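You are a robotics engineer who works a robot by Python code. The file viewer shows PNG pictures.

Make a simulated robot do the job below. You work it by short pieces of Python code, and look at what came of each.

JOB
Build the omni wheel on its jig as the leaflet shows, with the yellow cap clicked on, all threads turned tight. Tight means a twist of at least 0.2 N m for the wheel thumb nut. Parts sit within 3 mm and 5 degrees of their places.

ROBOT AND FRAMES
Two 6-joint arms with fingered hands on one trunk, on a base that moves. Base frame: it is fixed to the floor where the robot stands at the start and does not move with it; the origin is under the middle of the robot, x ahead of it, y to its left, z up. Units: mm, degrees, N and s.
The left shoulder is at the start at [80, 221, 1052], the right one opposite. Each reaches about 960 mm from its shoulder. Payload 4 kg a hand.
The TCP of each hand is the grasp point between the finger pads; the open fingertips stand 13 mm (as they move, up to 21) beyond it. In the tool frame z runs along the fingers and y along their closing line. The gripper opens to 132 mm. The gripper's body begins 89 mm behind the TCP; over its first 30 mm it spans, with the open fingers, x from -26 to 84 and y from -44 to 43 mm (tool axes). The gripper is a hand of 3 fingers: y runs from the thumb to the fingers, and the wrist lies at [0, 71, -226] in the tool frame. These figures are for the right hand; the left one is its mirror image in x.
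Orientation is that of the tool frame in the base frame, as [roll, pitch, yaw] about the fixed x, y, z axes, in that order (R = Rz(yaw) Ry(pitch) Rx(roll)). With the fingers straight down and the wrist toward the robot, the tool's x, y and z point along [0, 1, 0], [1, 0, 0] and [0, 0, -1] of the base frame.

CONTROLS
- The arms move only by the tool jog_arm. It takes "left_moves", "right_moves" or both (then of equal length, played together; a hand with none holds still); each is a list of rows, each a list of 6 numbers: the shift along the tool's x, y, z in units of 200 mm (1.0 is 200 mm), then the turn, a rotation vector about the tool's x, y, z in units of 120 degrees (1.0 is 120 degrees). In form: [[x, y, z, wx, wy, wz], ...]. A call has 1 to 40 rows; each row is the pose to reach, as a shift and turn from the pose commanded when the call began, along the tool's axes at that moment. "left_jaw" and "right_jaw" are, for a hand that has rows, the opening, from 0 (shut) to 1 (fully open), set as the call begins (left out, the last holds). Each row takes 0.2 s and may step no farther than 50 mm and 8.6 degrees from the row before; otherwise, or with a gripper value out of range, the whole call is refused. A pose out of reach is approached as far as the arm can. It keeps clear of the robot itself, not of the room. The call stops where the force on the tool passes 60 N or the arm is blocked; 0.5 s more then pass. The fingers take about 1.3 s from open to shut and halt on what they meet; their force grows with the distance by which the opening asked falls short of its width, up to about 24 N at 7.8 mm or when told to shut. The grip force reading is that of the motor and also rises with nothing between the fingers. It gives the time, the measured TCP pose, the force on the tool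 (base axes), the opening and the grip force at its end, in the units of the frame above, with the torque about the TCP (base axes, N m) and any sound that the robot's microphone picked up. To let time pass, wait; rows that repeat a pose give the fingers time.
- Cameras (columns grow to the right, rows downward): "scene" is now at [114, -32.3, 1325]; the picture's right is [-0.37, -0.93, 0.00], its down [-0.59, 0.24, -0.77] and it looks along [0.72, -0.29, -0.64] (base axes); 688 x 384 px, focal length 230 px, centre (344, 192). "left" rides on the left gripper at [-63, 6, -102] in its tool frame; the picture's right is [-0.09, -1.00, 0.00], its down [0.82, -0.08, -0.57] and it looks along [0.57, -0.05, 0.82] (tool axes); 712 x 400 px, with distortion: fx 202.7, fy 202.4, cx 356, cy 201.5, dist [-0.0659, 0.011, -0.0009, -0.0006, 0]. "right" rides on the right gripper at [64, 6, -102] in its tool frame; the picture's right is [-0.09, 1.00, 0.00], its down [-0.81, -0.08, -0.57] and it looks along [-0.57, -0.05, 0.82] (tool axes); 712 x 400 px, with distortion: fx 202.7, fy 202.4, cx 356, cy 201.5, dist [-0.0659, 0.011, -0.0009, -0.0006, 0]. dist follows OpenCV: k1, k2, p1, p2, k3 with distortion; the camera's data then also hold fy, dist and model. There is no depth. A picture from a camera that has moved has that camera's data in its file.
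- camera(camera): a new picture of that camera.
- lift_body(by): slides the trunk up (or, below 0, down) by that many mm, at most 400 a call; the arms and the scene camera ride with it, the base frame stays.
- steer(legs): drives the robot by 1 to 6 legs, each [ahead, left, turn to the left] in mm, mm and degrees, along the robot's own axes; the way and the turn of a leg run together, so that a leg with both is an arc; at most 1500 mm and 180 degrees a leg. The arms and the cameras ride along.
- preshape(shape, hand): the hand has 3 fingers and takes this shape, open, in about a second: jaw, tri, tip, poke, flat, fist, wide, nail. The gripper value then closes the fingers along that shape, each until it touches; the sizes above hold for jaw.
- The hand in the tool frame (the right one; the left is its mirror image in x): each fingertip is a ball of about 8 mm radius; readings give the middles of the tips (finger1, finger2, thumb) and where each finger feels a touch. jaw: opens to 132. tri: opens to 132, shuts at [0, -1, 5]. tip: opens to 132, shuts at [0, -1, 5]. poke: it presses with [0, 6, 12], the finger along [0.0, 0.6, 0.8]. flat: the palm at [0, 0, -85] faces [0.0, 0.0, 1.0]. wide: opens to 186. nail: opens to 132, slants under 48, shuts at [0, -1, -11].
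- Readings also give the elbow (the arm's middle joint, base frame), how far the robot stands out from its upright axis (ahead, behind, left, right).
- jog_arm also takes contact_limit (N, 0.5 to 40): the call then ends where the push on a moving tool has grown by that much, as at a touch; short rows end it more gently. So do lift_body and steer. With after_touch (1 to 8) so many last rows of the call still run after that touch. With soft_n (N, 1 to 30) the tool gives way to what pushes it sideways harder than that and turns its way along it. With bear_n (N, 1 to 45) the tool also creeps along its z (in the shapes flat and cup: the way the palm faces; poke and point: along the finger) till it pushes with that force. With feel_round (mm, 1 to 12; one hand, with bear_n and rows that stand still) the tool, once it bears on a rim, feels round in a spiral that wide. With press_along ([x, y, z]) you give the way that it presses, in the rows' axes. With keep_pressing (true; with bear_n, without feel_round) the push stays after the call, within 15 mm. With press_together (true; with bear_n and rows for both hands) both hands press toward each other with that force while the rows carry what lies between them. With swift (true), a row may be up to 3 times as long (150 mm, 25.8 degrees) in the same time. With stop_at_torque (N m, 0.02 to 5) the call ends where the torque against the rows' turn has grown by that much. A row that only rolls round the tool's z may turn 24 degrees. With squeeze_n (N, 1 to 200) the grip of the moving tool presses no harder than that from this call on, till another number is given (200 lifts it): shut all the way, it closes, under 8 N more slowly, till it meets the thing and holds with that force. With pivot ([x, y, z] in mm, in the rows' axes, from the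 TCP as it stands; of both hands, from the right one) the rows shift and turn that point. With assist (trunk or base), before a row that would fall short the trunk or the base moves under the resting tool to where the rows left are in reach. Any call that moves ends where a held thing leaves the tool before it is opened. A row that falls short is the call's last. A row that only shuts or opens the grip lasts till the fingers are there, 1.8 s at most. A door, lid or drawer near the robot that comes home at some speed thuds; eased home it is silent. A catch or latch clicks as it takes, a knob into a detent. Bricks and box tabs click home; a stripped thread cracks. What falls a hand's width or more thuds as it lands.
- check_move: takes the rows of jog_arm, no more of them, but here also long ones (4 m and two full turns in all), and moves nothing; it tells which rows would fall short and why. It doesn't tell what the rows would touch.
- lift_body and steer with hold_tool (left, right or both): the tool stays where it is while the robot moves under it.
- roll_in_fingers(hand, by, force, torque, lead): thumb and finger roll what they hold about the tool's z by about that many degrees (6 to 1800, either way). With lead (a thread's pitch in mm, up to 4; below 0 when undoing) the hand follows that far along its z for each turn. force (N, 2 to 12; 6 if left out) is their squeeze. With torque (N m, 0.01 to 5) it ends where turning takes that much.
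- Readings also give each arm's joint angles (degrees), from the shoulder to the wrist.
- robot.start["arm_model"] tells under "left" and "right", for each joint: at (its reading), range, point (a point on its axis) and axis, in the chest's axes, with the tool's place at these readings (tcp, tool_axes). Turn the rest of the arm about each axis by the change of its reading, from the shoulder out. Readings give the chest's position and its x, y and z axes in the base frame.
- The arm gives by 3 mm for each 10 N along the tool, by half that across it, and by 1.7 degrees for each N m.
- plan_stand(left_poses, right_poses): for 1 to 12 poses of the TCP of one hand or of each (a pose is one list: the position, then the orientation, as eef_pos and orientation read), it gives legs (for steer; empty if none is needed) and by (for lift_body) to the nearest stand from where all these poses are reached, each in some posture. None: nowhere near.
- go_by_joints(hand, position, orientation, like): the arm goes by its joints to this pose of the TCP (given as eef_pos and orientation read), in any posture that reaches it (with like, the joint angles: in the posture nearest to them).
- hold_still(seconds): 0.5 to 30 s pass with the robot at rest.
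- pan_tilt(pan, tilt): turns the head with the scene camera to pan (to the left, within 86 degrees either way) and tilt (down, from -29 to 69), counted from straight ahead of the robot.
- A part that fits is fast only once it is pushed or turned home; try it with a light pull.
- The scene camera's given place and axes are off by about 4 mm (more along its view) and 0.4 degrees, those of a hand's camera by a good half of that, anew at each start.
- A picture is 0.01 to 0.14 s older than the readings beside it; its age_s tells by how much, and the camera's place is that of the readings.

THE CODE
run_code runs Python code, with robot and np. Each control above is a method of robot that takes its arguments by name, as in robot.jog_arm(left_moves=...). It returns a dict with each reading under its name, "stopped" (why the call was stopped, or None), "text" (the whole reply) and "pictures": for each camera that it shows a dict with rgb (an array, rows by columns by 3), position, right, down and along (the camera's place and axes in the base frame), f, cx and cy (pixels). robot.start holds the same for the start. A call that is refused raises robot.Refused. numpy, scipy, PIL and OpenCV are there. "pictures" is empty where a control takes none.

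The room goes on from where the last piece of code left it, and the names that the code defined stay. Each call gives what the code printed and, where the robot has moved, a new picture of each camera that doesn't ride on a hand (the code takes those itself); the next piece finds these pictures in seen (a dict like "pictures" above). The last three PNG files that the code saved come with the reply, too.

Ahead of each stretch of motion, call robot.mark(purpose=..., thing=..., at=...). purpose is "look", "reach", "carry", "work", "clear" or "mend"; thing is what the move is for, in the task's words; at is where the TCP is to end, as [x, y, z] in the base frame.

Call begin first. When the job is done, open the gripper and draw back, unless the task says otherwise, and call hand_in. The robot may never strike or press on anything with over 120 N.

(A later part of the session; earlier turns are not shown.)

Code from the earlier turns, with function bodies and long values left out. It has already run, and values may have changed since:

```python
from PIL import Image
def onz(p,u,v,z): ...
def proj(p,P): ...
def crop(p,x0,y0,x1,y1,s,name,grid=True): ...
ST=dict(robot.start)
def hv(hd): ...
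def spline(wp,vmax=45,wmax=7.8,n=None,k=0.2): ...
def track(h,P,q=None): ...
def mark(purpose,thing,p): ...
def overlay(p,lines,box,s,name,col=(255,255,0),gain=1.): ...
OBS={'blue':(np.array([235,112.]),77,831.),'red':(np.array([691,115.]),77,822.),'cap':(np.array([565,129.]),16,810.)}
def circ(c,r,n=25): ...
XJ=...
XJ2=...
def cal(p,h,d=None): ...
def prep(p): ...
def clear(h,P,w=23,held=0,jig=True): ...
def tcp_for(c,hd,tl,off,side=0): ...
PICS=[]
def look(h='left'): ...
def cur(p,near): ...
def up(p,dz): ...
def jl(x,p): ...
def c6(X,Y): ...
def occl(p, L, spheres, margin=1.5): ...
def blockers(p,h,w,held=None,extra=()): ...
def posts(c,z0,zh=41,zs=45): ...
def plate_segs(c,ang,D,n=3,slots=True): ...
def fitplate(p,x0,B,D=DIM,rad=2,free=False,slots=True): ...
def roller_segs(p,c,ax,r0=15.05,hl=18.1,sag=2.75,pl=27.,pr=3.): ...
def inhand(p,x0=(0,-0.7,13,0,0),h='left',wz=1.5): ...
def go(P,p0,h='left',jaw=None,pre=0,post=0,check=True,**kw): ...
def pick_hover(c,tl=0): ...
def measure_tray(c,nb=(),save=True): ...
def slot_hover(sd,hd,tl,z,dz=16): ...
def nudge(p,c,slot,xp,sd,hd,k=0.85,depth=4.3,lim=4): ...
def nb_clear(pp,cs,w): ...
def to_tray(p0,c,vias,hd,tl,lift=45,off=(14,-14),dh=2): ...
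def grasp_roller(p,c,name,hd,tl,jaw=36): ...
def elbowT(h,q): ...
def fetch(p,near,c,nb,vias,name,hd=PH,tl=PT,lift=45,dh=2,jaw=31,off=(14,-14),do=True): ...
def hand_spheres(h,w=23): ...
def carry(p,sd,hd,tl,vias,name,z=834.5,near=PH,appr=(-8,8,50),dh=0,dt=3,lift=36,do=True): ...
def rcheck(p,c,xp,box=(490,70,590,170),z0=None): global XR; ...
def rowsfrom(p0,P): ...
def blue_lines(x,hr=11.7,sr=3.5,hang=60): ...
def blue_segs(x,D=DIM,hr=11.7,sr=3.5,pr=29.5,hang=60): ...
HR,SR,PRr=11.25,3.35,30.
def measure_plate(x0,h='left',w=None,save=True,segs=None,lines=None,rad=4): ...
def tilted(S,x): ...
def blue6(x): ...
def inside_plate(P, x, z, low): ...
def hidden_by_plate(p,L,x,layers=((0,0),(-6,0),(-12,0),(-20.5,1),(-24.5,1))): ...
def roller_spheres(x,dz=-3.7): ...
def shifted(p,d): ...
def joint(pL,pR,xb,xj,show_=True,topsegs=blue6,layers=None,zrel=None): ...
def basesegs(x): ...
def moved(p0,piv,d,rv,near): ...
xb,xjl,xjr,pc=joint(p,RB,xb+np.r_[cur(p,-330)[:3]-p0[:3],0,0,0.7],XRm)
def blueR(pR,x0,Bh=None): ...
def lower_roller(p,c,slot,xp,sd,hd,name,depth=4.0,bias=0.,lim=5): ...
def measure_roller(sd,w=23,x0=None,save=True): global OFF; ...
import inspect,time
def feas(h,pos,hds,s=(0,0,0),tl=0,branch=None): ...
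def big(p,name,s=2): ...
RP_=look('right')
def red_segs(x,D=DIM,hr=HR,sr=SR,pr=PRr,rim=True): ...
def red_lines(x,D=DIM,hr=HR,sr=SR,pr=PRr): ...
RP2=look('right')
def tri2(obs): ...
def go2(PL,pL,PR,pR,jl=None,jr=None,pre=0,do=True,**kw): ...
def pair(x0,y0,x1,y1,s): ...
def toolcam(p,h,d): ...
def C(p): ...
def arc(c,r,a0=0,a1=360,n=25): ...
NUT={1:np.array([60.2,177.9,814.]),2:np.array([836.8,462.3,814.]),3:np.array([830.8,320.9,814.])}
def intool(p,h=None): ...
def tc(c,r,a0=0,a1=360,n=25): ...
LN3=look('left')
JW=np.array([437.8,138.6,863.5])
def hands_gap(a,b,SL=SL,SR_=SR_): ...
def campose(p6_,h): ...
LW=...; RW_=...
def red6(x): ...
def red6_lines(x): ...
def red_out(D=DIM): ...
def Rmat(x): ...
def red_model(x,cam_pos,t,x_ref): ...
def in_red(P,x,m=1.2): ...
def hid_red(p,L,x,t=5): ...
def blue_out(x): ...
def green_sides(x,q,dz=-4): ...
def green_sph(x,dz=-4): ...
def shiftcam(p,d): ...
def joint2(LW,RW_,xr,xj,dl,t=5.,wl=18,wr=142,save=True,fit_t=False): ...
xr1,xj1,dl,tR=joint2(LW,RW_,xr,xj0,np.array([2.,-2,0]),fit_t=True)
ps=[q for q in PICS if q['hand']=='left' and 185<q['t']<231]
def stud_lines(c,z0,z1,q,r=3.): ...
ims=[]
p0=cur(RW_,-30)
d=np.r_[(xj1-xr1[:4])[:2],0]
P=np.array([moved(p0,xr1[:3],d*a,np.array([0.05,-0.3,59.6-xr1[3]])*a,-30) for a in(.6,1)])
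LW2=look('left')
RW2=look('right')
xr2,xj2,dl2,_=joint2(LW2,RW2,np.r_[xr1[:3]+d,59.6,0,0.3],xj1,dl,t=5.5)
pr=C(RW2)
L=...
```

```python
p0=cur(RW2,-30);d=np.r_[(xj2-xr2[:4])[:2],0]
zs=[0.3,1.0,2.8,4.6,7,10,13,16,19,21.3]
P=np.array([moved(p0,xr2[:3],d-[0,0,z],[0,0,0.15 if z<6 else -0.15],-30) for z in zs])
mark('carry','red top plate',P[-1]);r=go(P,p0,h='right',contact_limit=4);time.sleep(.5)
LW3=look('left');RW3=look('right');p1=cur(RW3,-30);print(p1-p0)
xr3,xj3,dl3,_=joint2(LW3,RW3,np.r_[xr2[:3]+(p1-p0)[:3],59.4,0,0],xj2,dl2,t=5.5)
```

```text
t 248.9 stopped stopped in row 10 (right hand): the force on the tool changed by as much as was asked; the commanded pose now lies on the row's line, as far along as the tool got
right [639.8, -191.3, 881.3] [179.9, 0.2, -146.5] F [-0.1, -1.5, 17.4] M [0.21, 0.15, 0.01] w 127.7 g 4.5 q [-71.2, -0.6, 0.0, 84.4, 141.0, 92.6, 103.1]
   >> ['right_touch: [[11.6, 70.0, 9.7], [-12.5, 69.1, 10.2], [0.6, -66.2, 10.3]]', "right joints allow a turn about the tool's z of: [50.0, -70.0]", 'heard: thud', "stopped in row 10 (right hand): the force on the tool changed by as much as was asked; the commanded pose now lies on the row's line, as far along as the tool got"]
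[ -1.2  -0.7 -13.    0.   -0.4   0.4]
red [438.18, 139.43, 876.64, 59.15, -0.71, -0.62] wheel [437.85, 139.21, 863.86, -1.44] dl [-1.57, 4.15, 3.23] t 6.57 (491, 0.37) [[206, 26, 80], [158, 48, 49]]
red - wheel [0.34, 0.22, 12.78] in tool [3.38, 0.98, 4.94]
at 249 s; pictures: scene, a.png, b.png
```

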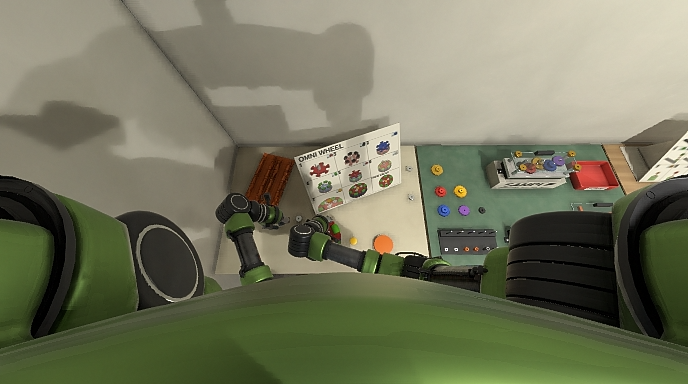

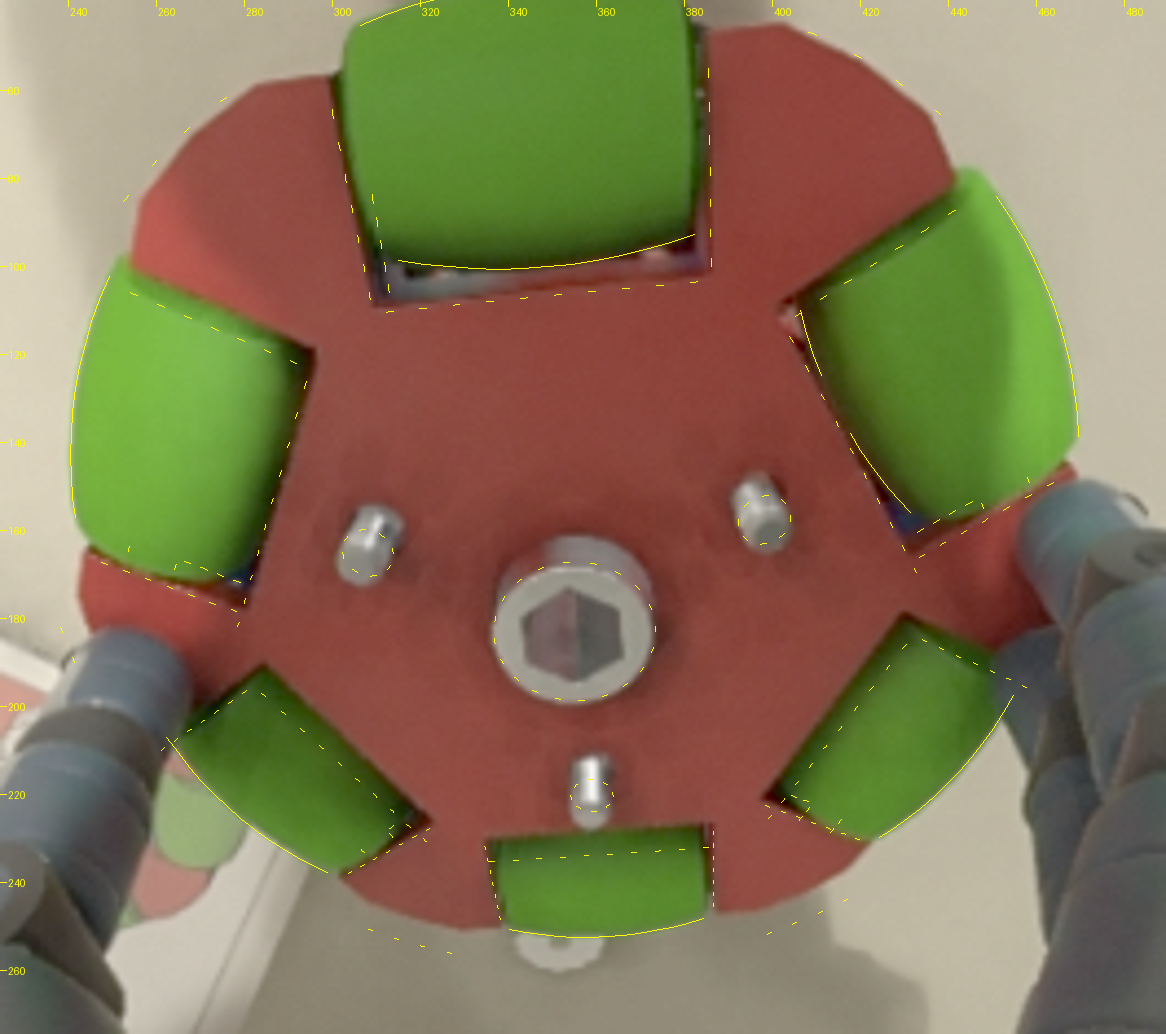

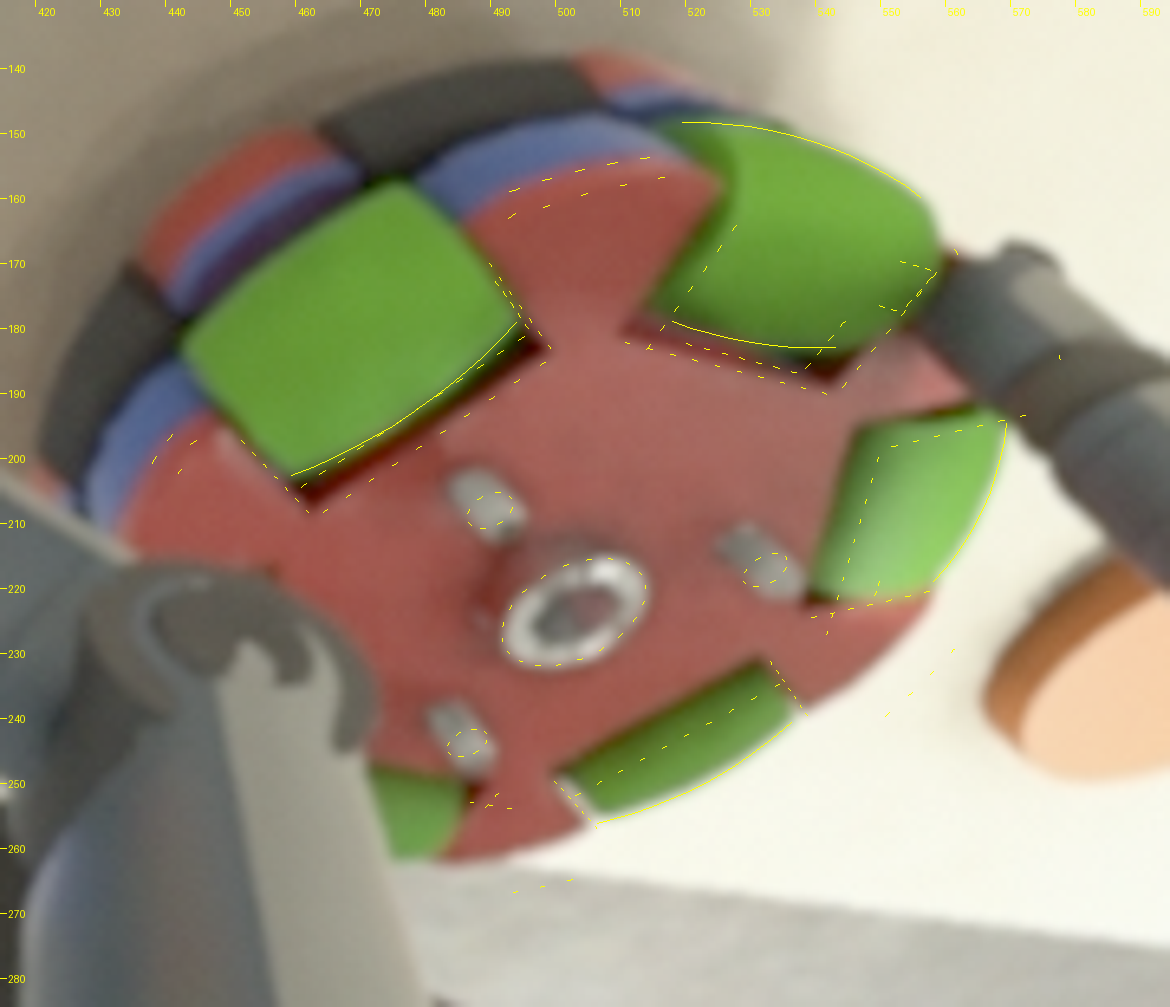

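```python
print({k:ST[k] for k in ST if k.startswith('left') and 'joints allow' not in k})
print(r['text'])
big(LW3,'a.png');big(RW3,'b.png')
print([ (q['t']) for q in PICS[-8:]])
im=Image.new('RGB',(1260,480));
for i,q in enumerate((LN3,LW,LW2)): im.paste(crop(q,320,150,390,230,6,'c.png'),(420*i,0))
im.save('c.png')
```

```text
{'left_eef_pos': [736.7, -62.5, 923.9], 'left_orientation': [179.9, -0.1, 160.9], 'left_ft_force': [0.1, 0.6, -0.4], 'left_wrist_torque': [-0.03, 0.04, 0.02], 'left_width': 10.1, 'left_grasp_force': 9.1, 'left_shape': 'tip', 'left_fingertips': [[-12.1, 5.6, 3.4], [11.6, 8.8, 2.4], [-0.7, -6.5, 0.2]], 'left_joint angles': [27.0, -23.1, 0.0, 111.5, 37.9, -101.6, 73.3], 'left_elbow': [420.0, -1.6, 1197.3], 'left_touch': [[-8.7, 11.2, 4.6], [9.5, 11.9, 5.4], [1.3, -10.8, 4.4]], 'left_mean force': [-0.36, 0.16, 0.07]}
time_s: 248.9
left_eef_pos: [736.7, -62.5, 923.9]
left_orientation: [179.9, -0.1, 160.9]
left_ft_force: [0.1, 0.6, -0.4]
left_wrist_torque: [-0.03, 0.04, 0.02]
left_width: 10.1
left_grasp_force: 9.1
left_shape: tip
left_fingertips: [[-12.1, 5.6, 3.4], [11.6, 8.8, 2.4], [-0.7, -6.5, 0.2]]
left_joint angles: [27.0, -23.1, 0.0, 111.5, 37.9, -101.6, 73.3]
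left_elbow: [420.0, -1.6, 1197.3]
right_eef_pos: [639.8, -191.3, 881.3]
right_orientation: [179.9, 0.2, -146.5]
right_ft_force: [-0.1, -1.5, 17.4]
right_wrist_torque: [0.21, 0.15, 0.01]
right_width: 127.7
right_grasp_force: 4.5
right_shape: wide
right_fingertips: [[11.5, 70.2, 6.0], [-12.5, 70.6, 5.6], [-0.1, -65.8, 5.8]]
right_touch: [[11.6, 70.0, 9.7], [-12.5, 69.1, 10.2], [0.6, -66.2, 10.3]]
right_joint angles: [-71.2, -0.6, 0.0, 84.4, 141.0, 92.6, 103.1]
right_elbow: [362.2, -373.2, 1180.1]
right joints allow a turn about the tool's z of: [50.0, -70.0]
trunk travel left (down, up): [-809.0, 31.0]
robot x, y, heading: [363.6, -163.7, -25.7]
stands out: [381.0, 290.0, 389.0, 312.0]
chest position: [364.0, -163.3, 1556.9]
chest axes: [[0.9002, -0.4356, 0.0002], [0.4356, 0.9002, -0.0001], [-0.0001, 0.0002, 1.0]]
head pan, tilt: [0.1, 68.7]
heard: thud
stopped in row 10 (right hand): the force on the tool changed by as much as was asked; the commanded pose now lies on the row's line, as far along as the tool got
[240.1, 240.1, 245.1, 245.1, 245.9, 245.9, 248.9, 248.9]
at 249 s; pictures: a.png, b.png, c.png
```

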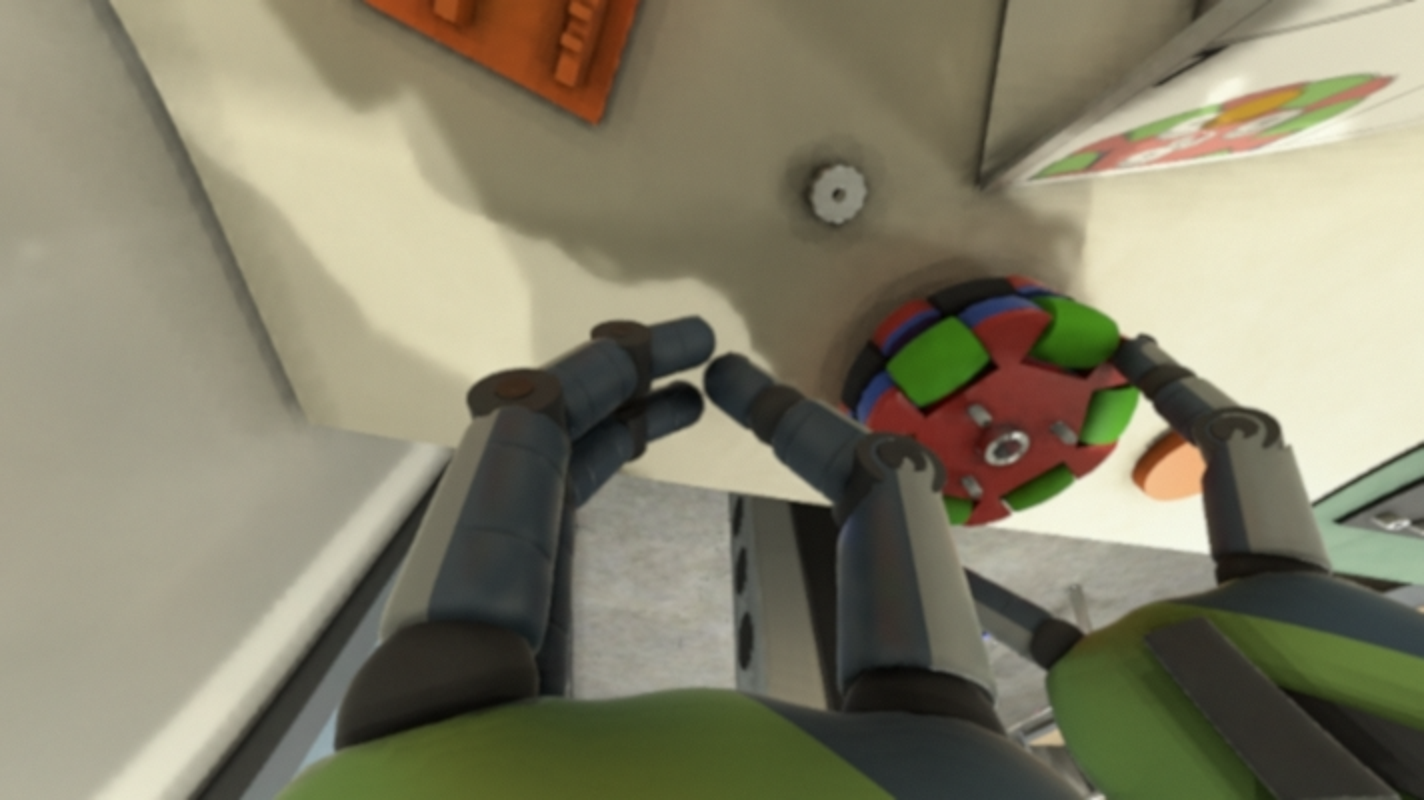

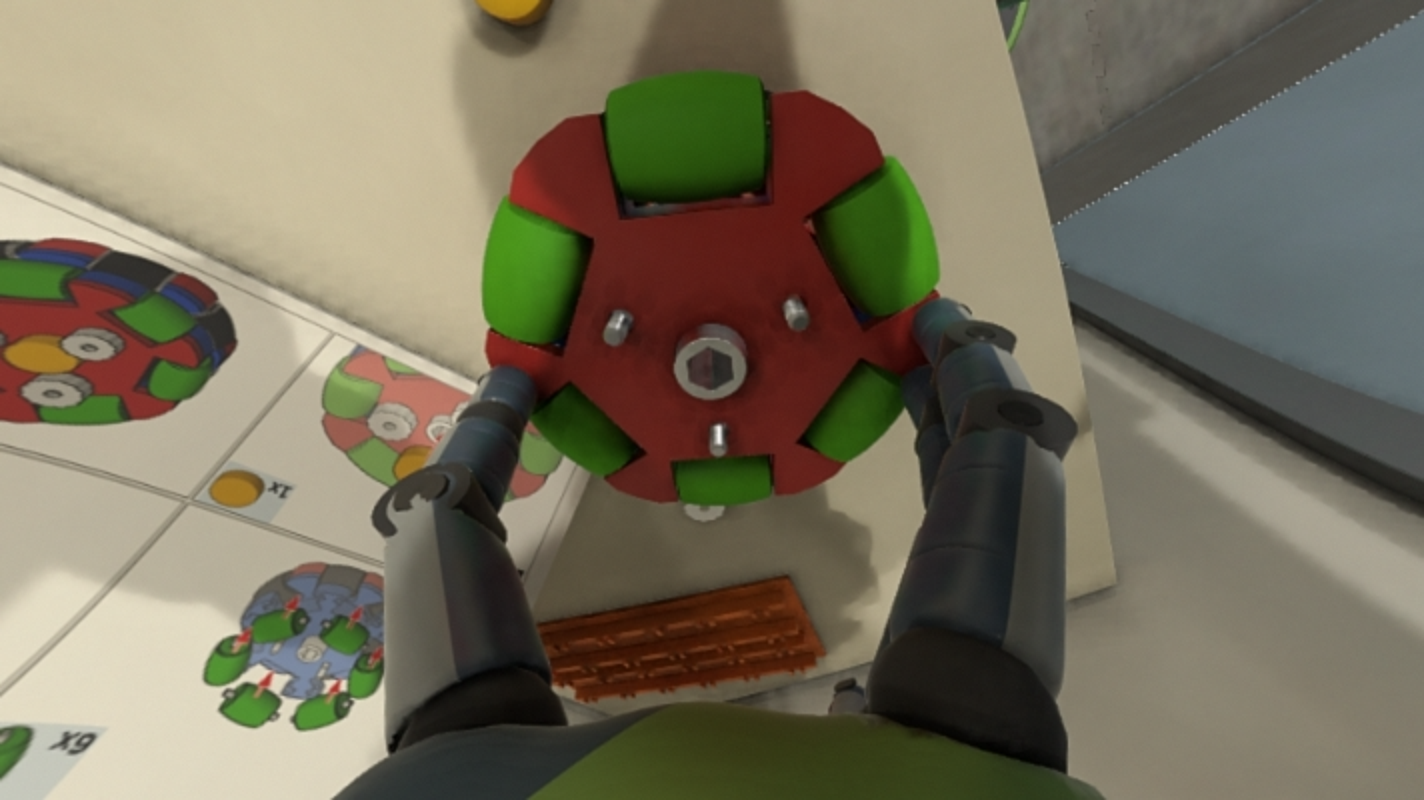

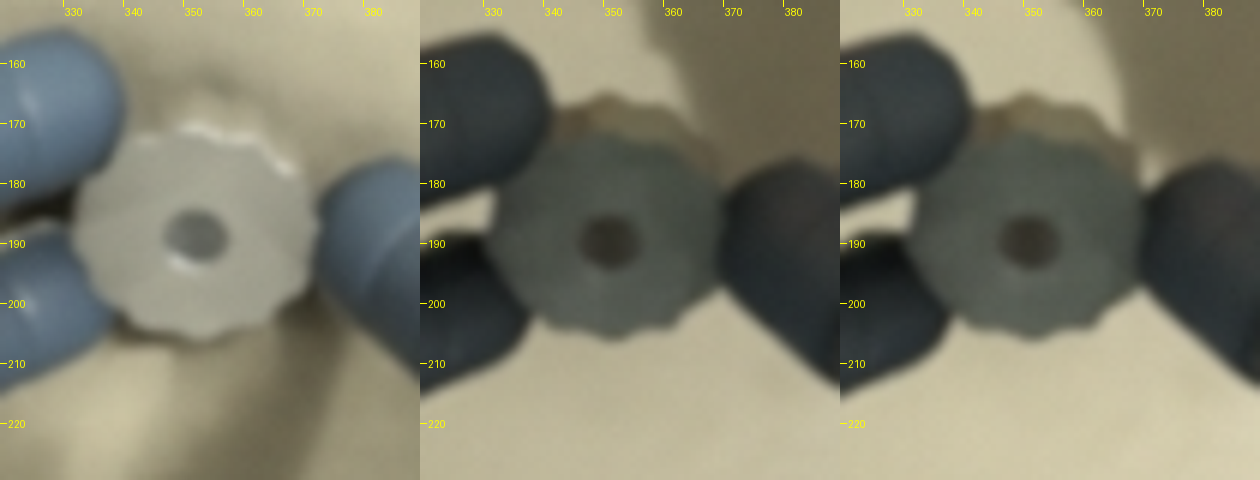

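```python
overlay(LW3,[],(395,72,445,122),18,'a.png',gain=1.5);overlay(RW3,[],(330,235,375,270),20,'b.png',gain=1.3)
pl=C(LW3);pr=C(RW3)
print(tri2([(pl,(419.3,97.3)),(pr,(351.7,253.6))]))
xr3,xj3,dl3,_=joint2(LW3,RW3,np.r_[xj3[:2],xj3[2]+6,59.3,0,0],xj3,dl3,t=5.5,wr=128,save=False)
xr3,xj3,dl3,_=joint2(LW3,RW3,xr3,xj3,dl3,t=5.5,wr=128,save=False)
overlay(shiftcam(pl,dl3),red6_lines(xr3)+[circ(xj3[:3],72.8,73)],(415,130,595,285),6.5,'c.png',gain=1.6)
```

```text
(array([327.6, 223.7, 813.2]), [array([ 1.2, -1.1]), array([ 1.1, -0.1])])
red [438.67, 139.01, 870.52, 59.35, -0.26, 0.13] wheel [437.87, 139.17, 863.99, -1.49] dl [-1.7, 4.14, 3.73] t 5.19 (441, 0.26) [[194, 0, 80], [150, 22, 53]]
red - wheel [0.8, -0.16, 6.53] in tool [4.03, 1.07, 11.06]
red [438.67, 139.0, 870.53, 59.35, -0.24, 0.1] wheel [437.84, 139.16, 864.04, -0.53] dl [-1.65, 4.06, 3.74] t 5.28 (442, 0.26) [[195, 0, 80], [150, 22, 53]]
red - wheel [0.82, -0.17, 6.5] in tool [4.03, 1.08, 11.04]
at 249 s; pictures: a.png, b.png, c.png
```

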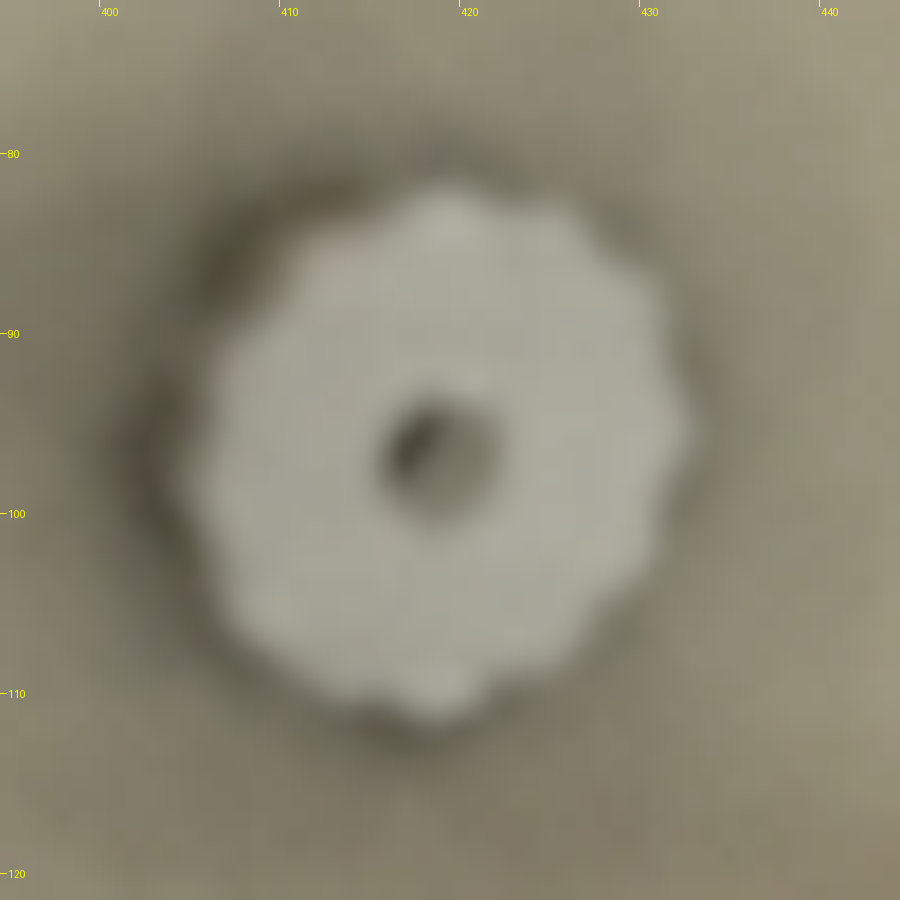

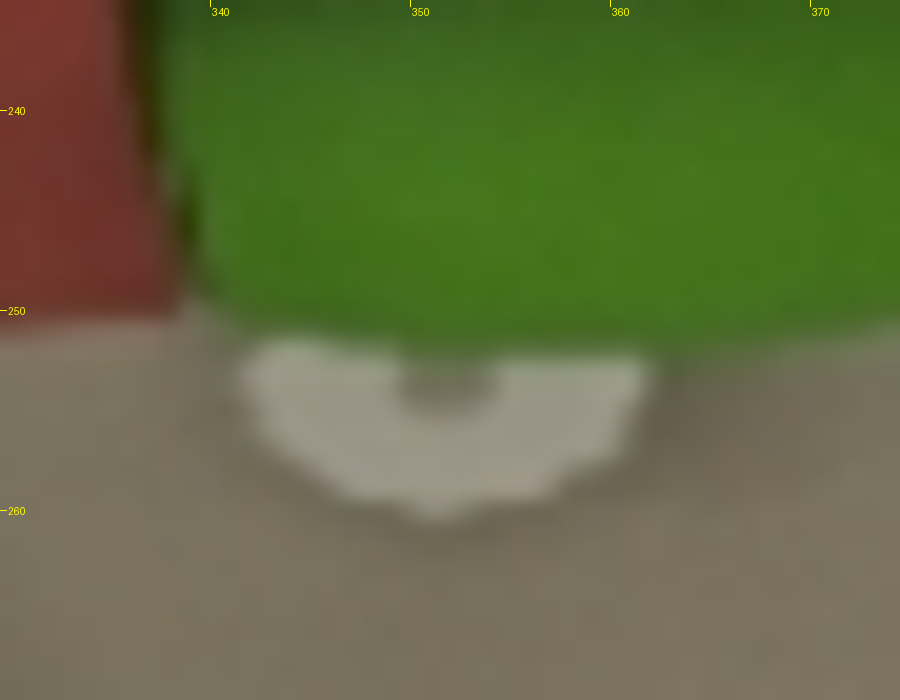

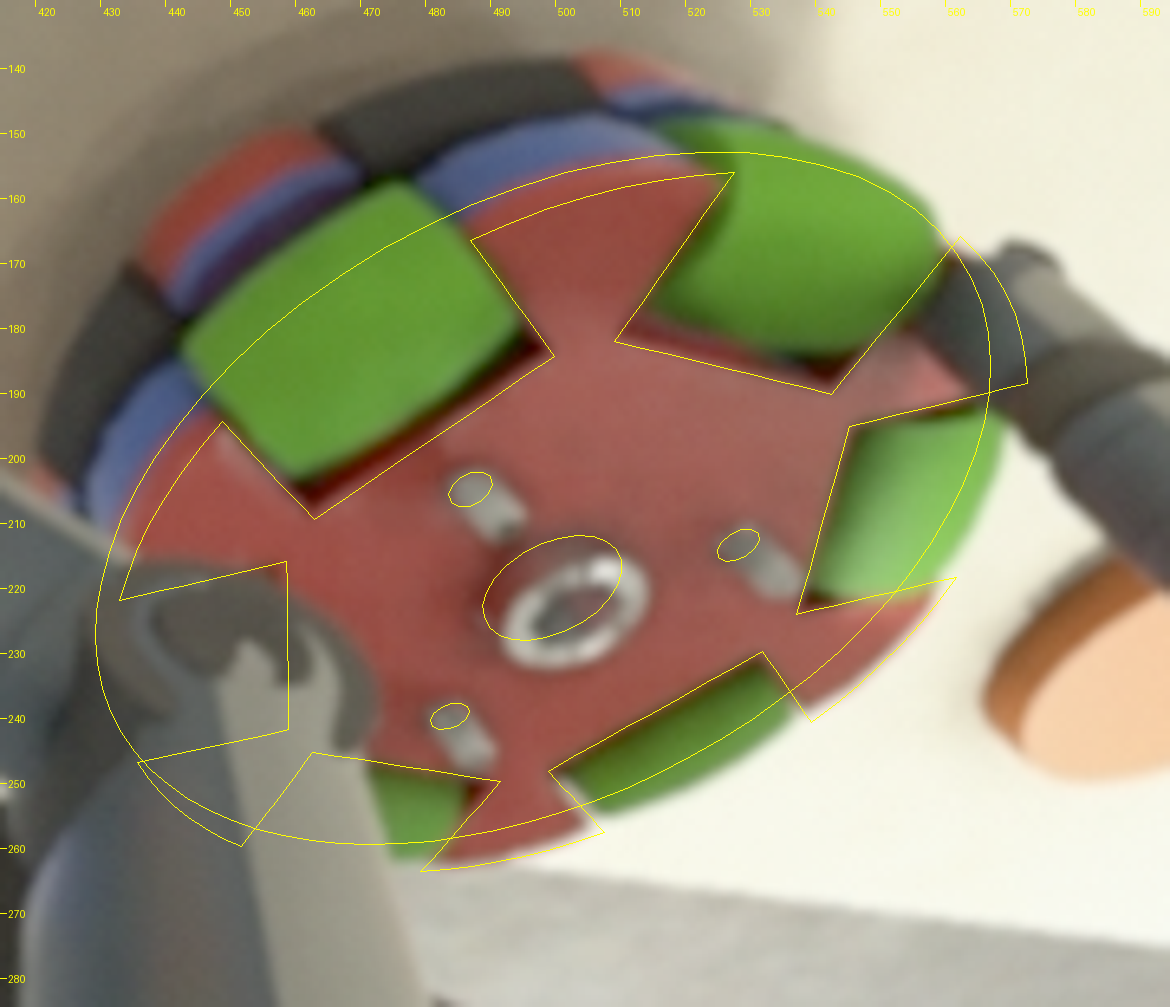

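```python
XT5=np.r_[438.2,139.1,870.0,59.35]
NUT[1]=onz(pl,419.0,97.0,813.5);print(NUT[1],onz(pl,300,61,805),onz(pl,180,0,805))
pL=cur(LW3,-83);pR=cur(RW3,-30)
hovL=np.r_[NUT[1][:2],846,-80,0,0];hovR=np.r_[NUT[3][:2],850,-42,0,0]
PR=spline([pR,up(pR,30),[560,165,925,-32,0,0],[740,260,900,-38,0,0],hovR],vmax=44,wmax=8)
PL=spline([pL,[308,206,888,-81,0,0],hovL],n=9);PL=np.r_[np.repeat(pL[None],len(PR)-len(PL),0),PL]
OBS['wheel']=(JW[:2],76,881.)
Q,w=track('left',PL);print(clear('left',PL,40),clear('left',up(hovL,-32),40),w,Q[-1],elbowT('left',Q[-1]))
Q,w=track('right',PR);print(len(PR),clear('right',PR[2:],150),clear('right',up(hovR,-35),40),w);print(np.c_[PR,Q][::2])
go2(PL,pL,PR,pR,do=False)
```

```text
[326.3 222.8 813.5] [210.6 228.1 805. ] [108.3 253.6 805. ]
{'leaf': (42.9, 13), 'wheel': (25.0, 13)} {'leaf': (32.6, 0), 'wheel': (24.5, 0)} 5.836789210934762e-10 [ 11.4 -16.2   0.   92.9  40.6 -80.8  80.5] [ 320.  -107.7 1186.3]
14 {'wheel': (27.8, 0), 'hub': (52.0, 0), 'stud': (35.2, 0)} {} 4.242273325119117e-10
[[435.8 142.  895.1 -30.7  -0.2   0.1 -70.6  -1.1   0.   87.3 141.2  94.1 101.1]
 [483.9 149.6 922.  -31.1  -0.1   0.  -66.6  -8.    0.   98.8 140.5  95.5  95.3]
 [563.1 165.9 925.  -32.    0.    0.  -56.6 -17.2   0.  107.3 140.2  89.1  88.8]
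 [637.2 197.5 919.8 -34.    0.    0.  -40.  -21.9   0.  109.9 141.   78.2  78.7]
 [705.8 238.7 907.9 -36.6   0.    0.  -20.9 -21.    0.  107.2 144.   66.7  66.2]
 [772.1 280.2 887.9 -39.3   0.    0.   -4.7 -16.2   0.  100.1 148.1  57.3  54.9]
 [821.4 314.1 856.9 -41.5   0.    0.    4.8  -9.6   0.   89.1 149.9  49.9  50.2]]
every row is in reach
left fingertips at the last pose, as now bent (base frame): [[774.0, -127.0, 843.0], [751.0, -119.0, 843.0], [758.0, -138.0, 844.0]]
right fingertips at the last pose, as now bent (base frame): [[589.0, -568.0, 840.0], [611.0, -558.0, 840.0], [652.0, -690.0, 842.0]]
at 249 s; pictures: scene
```

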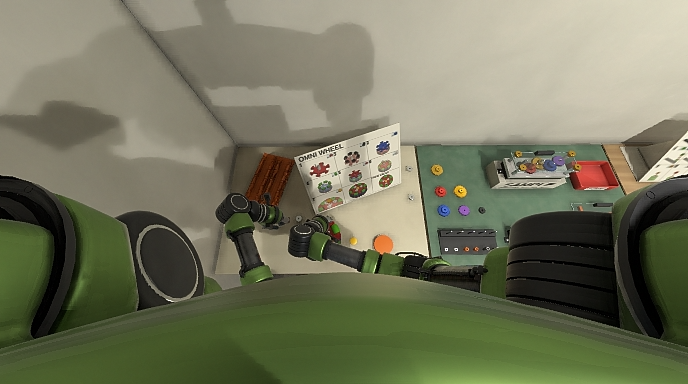

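```python
mark('mend','thumb nut',hovL)
r=go2(PL,pL,PR,pR,jl=40/132,jr=130/186)
if r and not r['stopped']:
    time.sleep(.5)
    LN4=look('left');big(LN4,'a.png');print(cur(LN4,-80))
    m=proj(C(LN4),NUT[1])[0].astype(int);overlay(LN4,[],(m[0]-30,m[1]-30,m[0]+30,m[1]+30),15,'b.png',gain=1.4)
    RN4=look('right');big(RN4,'c.png');print(cur(RN4,-42))
```

```text
t 253.2 stopped None
left [760.8, -131.4, 846.9] [-180.0, -0.3, 164.0] F [-0.7, -0.2, 0.2] M [-0.05, 0.0, 0.0] w 39.0 g 0.0 q [11.6, -16.4, 0.0, 93.4, 40.5, -81.4, 80.4]
right [628.1, -627.3, 845.2] [-179.4, -0.3, -157.9] F [0.3, 0.3, 0.7] M [-0.01, 0.0, -0.02] w 129.7 g 0.1 q [6.1, -8.7, 0.0, 86.6, 148.7, 47.7, 51.0]
   >> ["left joints allow a turn about the tool's z of: [70.0, -70.0]", "right joints allow a turn about the tool's z of: [120.0, -10.0]"]
[326.5 222.7 845.8 -80.3  -0.1  -0.3]
[832.9 320.5 847.  -42.3   0.6  -0.2]
at 253 s; pictures: scene, a.png, b.png, c.png
```

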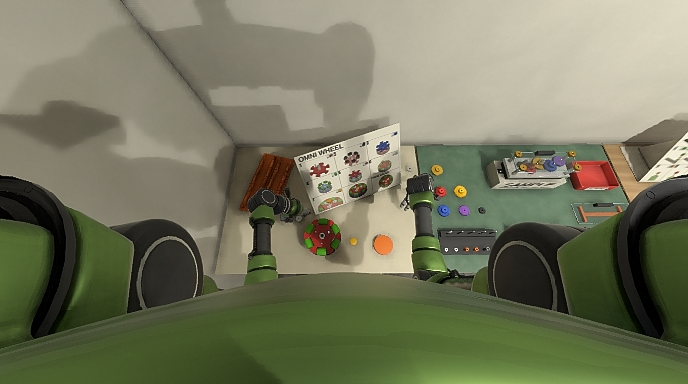

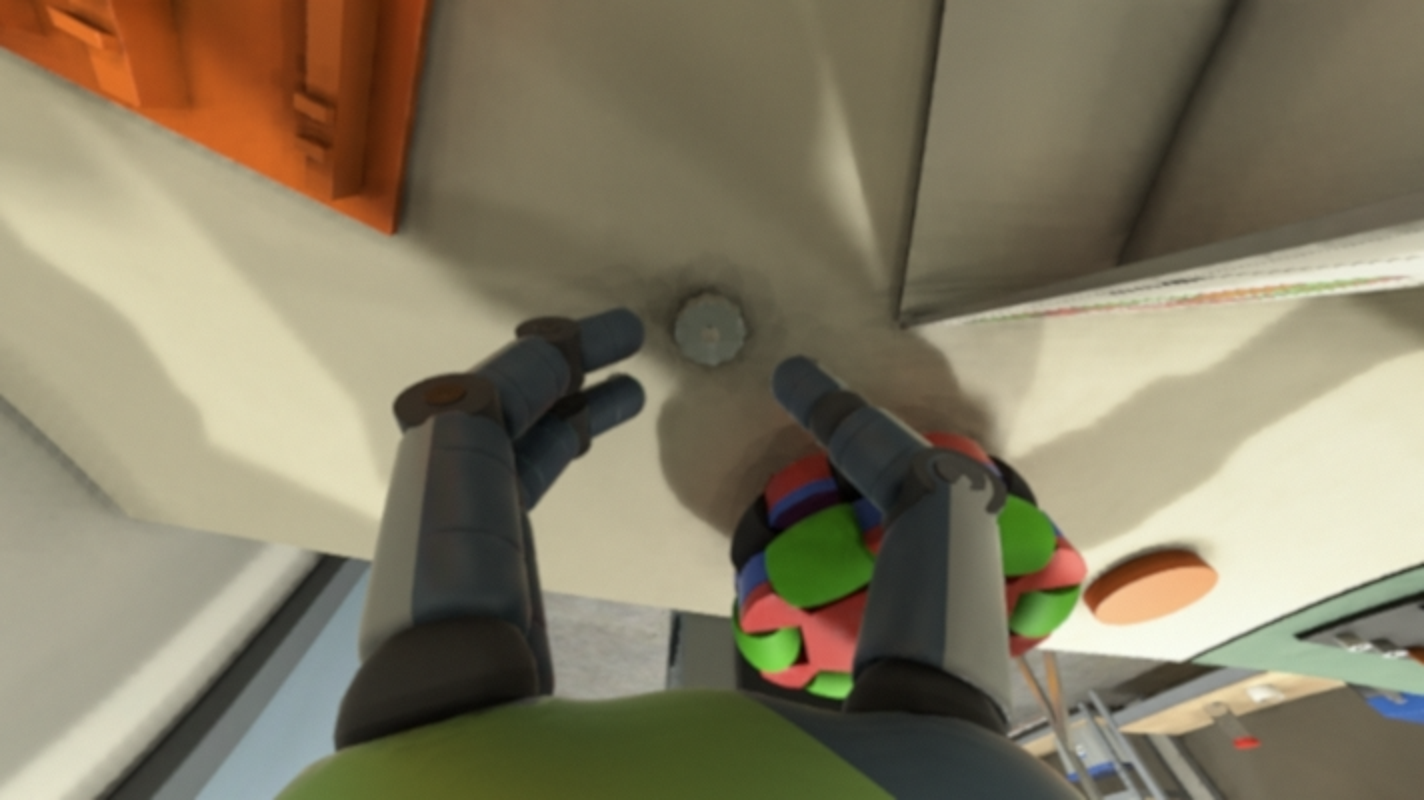

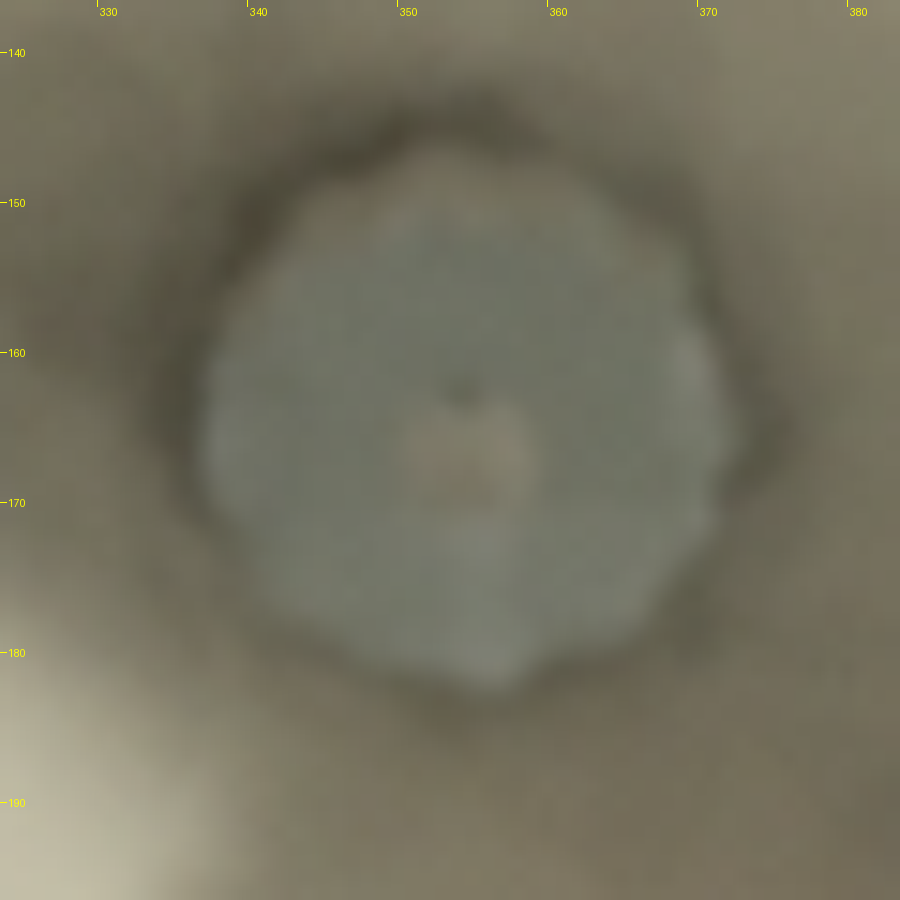

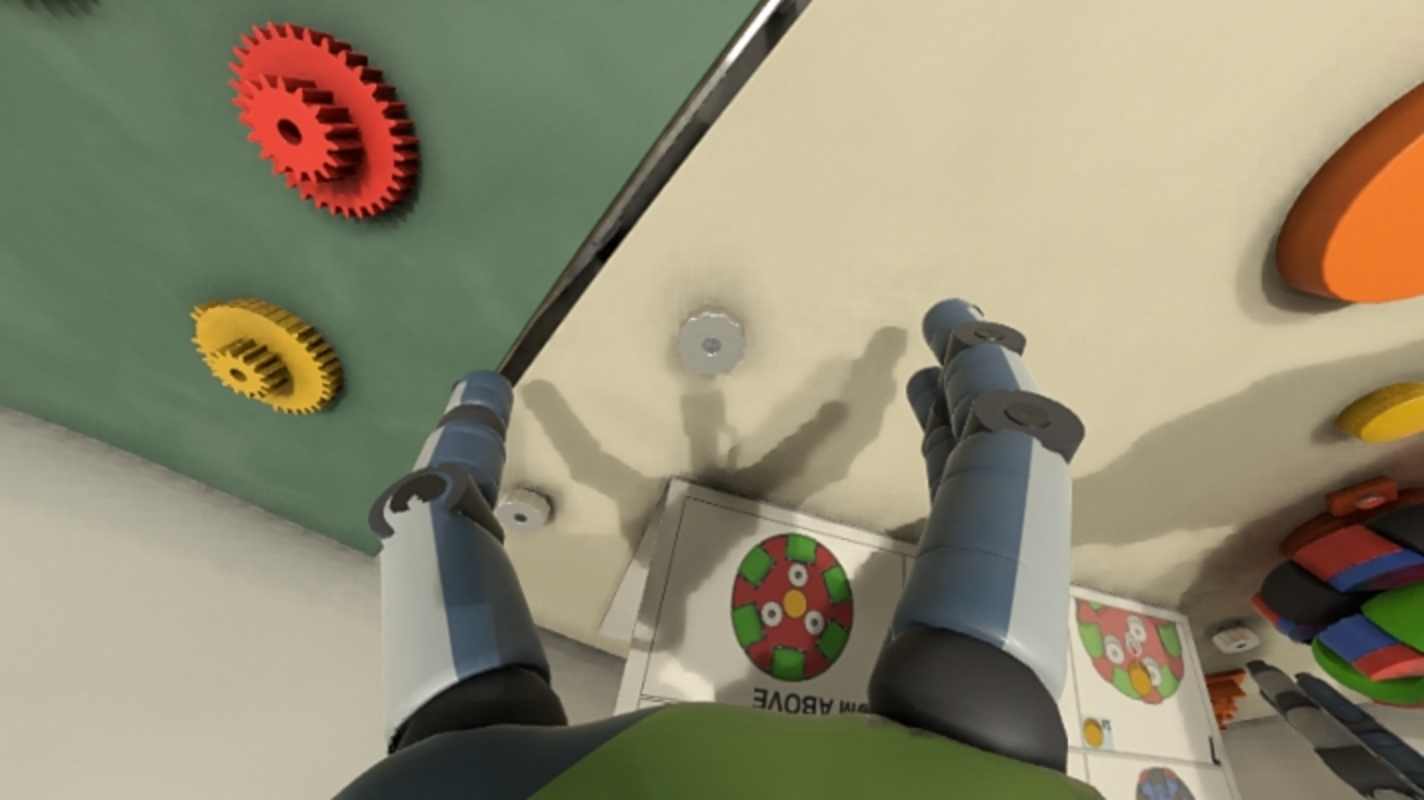

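```python
overlay(RN4,[],(598,303,638,335),24,'a.png',gain=1.3);overlay(RN4,[],(240,235,285,272),22,'b.png',gain=1.0);overlay(RN4,[],(330,145,382,195),18,'c.png',gain=1.0)
pl=C(LN4);pr=C(RN4)
print(tri2([(pl,(354.7,166.9)),(C(LW3),(419.0,97.0))]))
for z in(812,813,814,815):print(onz(pl,354.7,166.9,z),np.linalg.norm(onz(pl,337.0,167,z)-onz(pl,372.6,165.8,z)).round(2))
```

```text
(array([326.7, 222.7, 812.6]), [array([-0.1, -0.1]), array([0.1, 0.1])])
[326.8 222.3 812. ] 26.43
[326.7 222.8 813. ] 26.23
[326.6 223.3 814. ] 26.04
[326.5 223.7 815. ] 25.85
at 253 s; pictures: a.png, b.png, c.png
```

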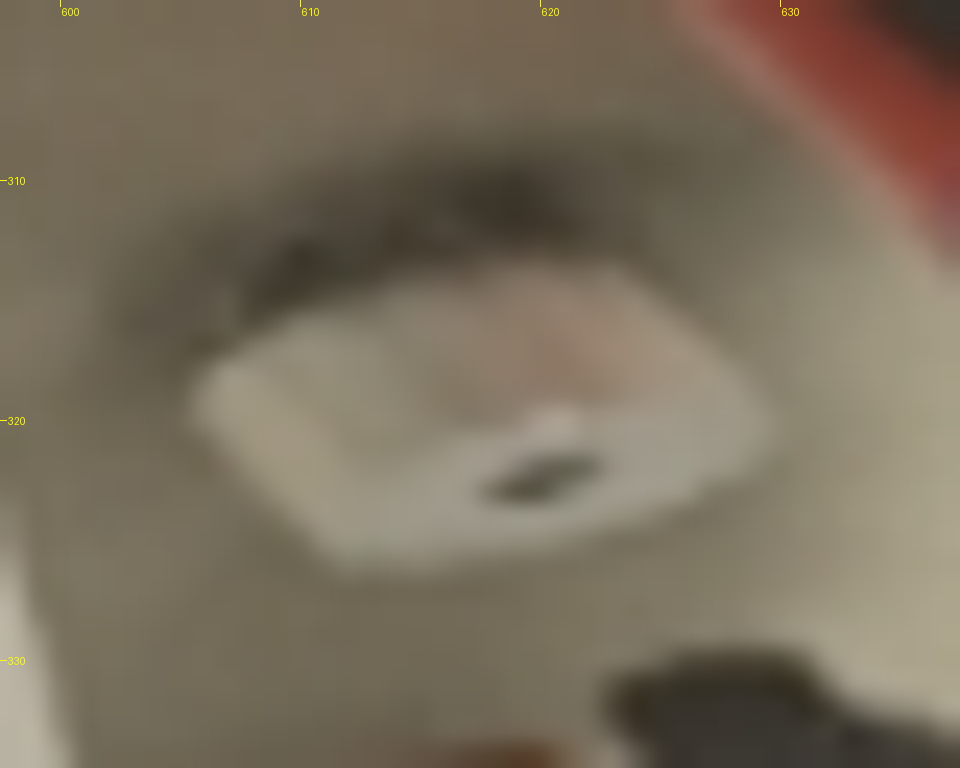

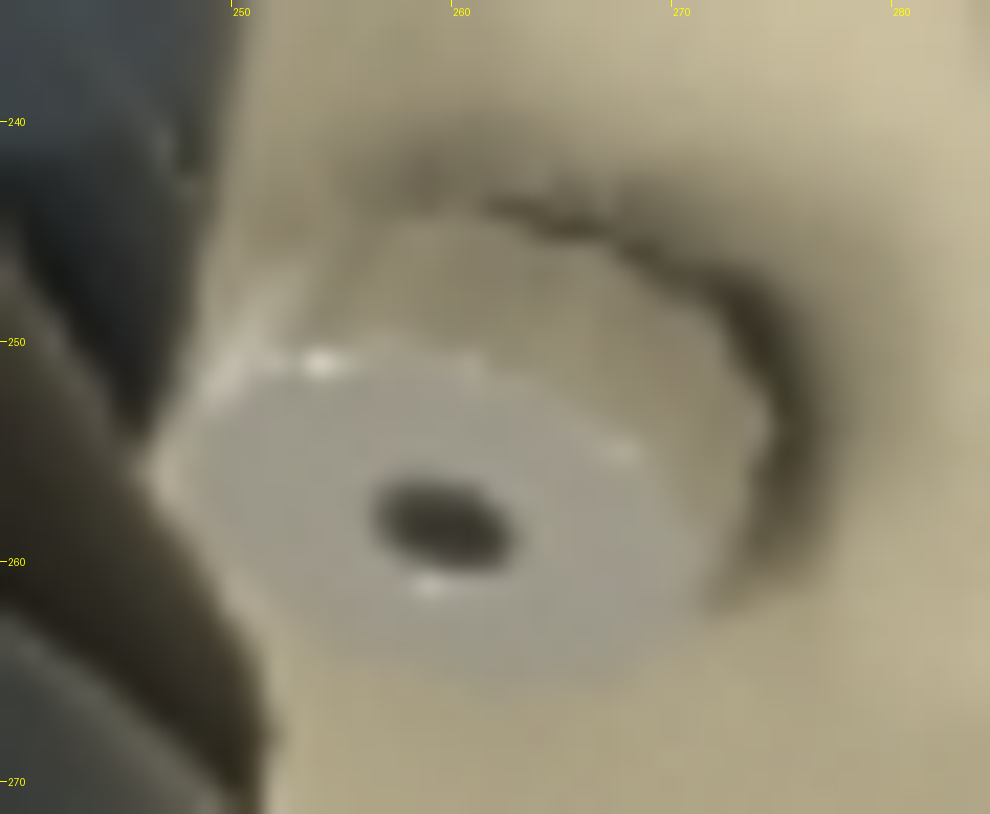

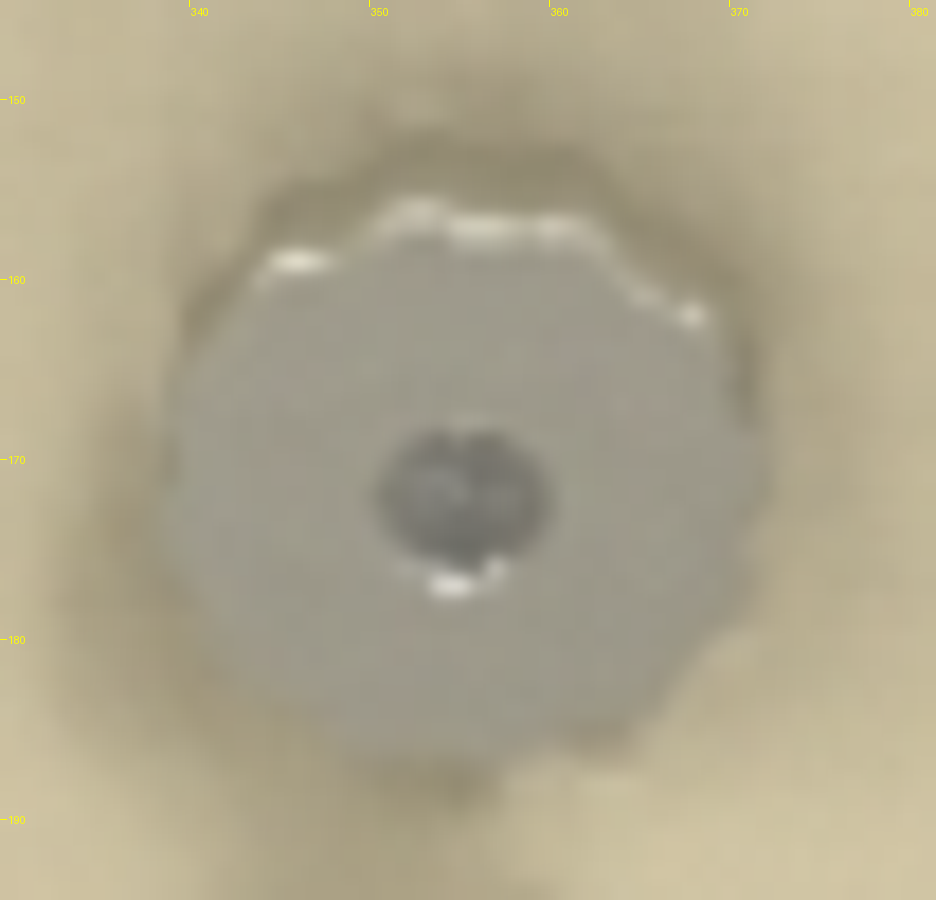

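```python
V=[C(P_) for P_ in (RP_,RP2,RN4)]
n2,e=tri2([(V[0],(273.3,277.2)),(V[1],(330.2,269.0)),(V[2],(259.7,258.4))]);print(n2,e)
n3,e=tri2([(V[0],(259,212.6)),(V[1],(327.8,205.8)),(V[2],(355.2,172.2))]);print(n3,e)
n1,e=tri2([(pl,(354.7,166.9)),(V[2],(620,322.4))]);print(n1,e)
n2=onz(pr,259.7,258.4,n2[2]);n1r=onz(pr,620,322.4,n1[2])
overlay(pr,[circ(n2,12.4,49),circ(n2-[0,0,9],12.4,49),circ(n2-[0,0,13.5],7,49)],(240,235,285,272),22,'b.png')
overlay(pr,[circ(n1r,12.4,49),circ(n1r-[0,0,9],12.4,49),circ(n1r-[0,0,13.5],7,49)],(598,303,638,335),24,'a.png',gain=1.3)
```

```text
[837.2 462.7 814.7] [array([-0.1,  0.2]), array([-0.2,  0.2]), array([ 0.9, -0.4])]
[830.9 321.7 813.3] [array([0.2, 0.3]), array([-0.1,  0.2]), array([ 0.6, -1. ])]
[326.5 224.8 814.1] [array([ 0.5, -1.8]), array([1.3, 0.1])]
at 253 s; pictures: b.png, a.png
```

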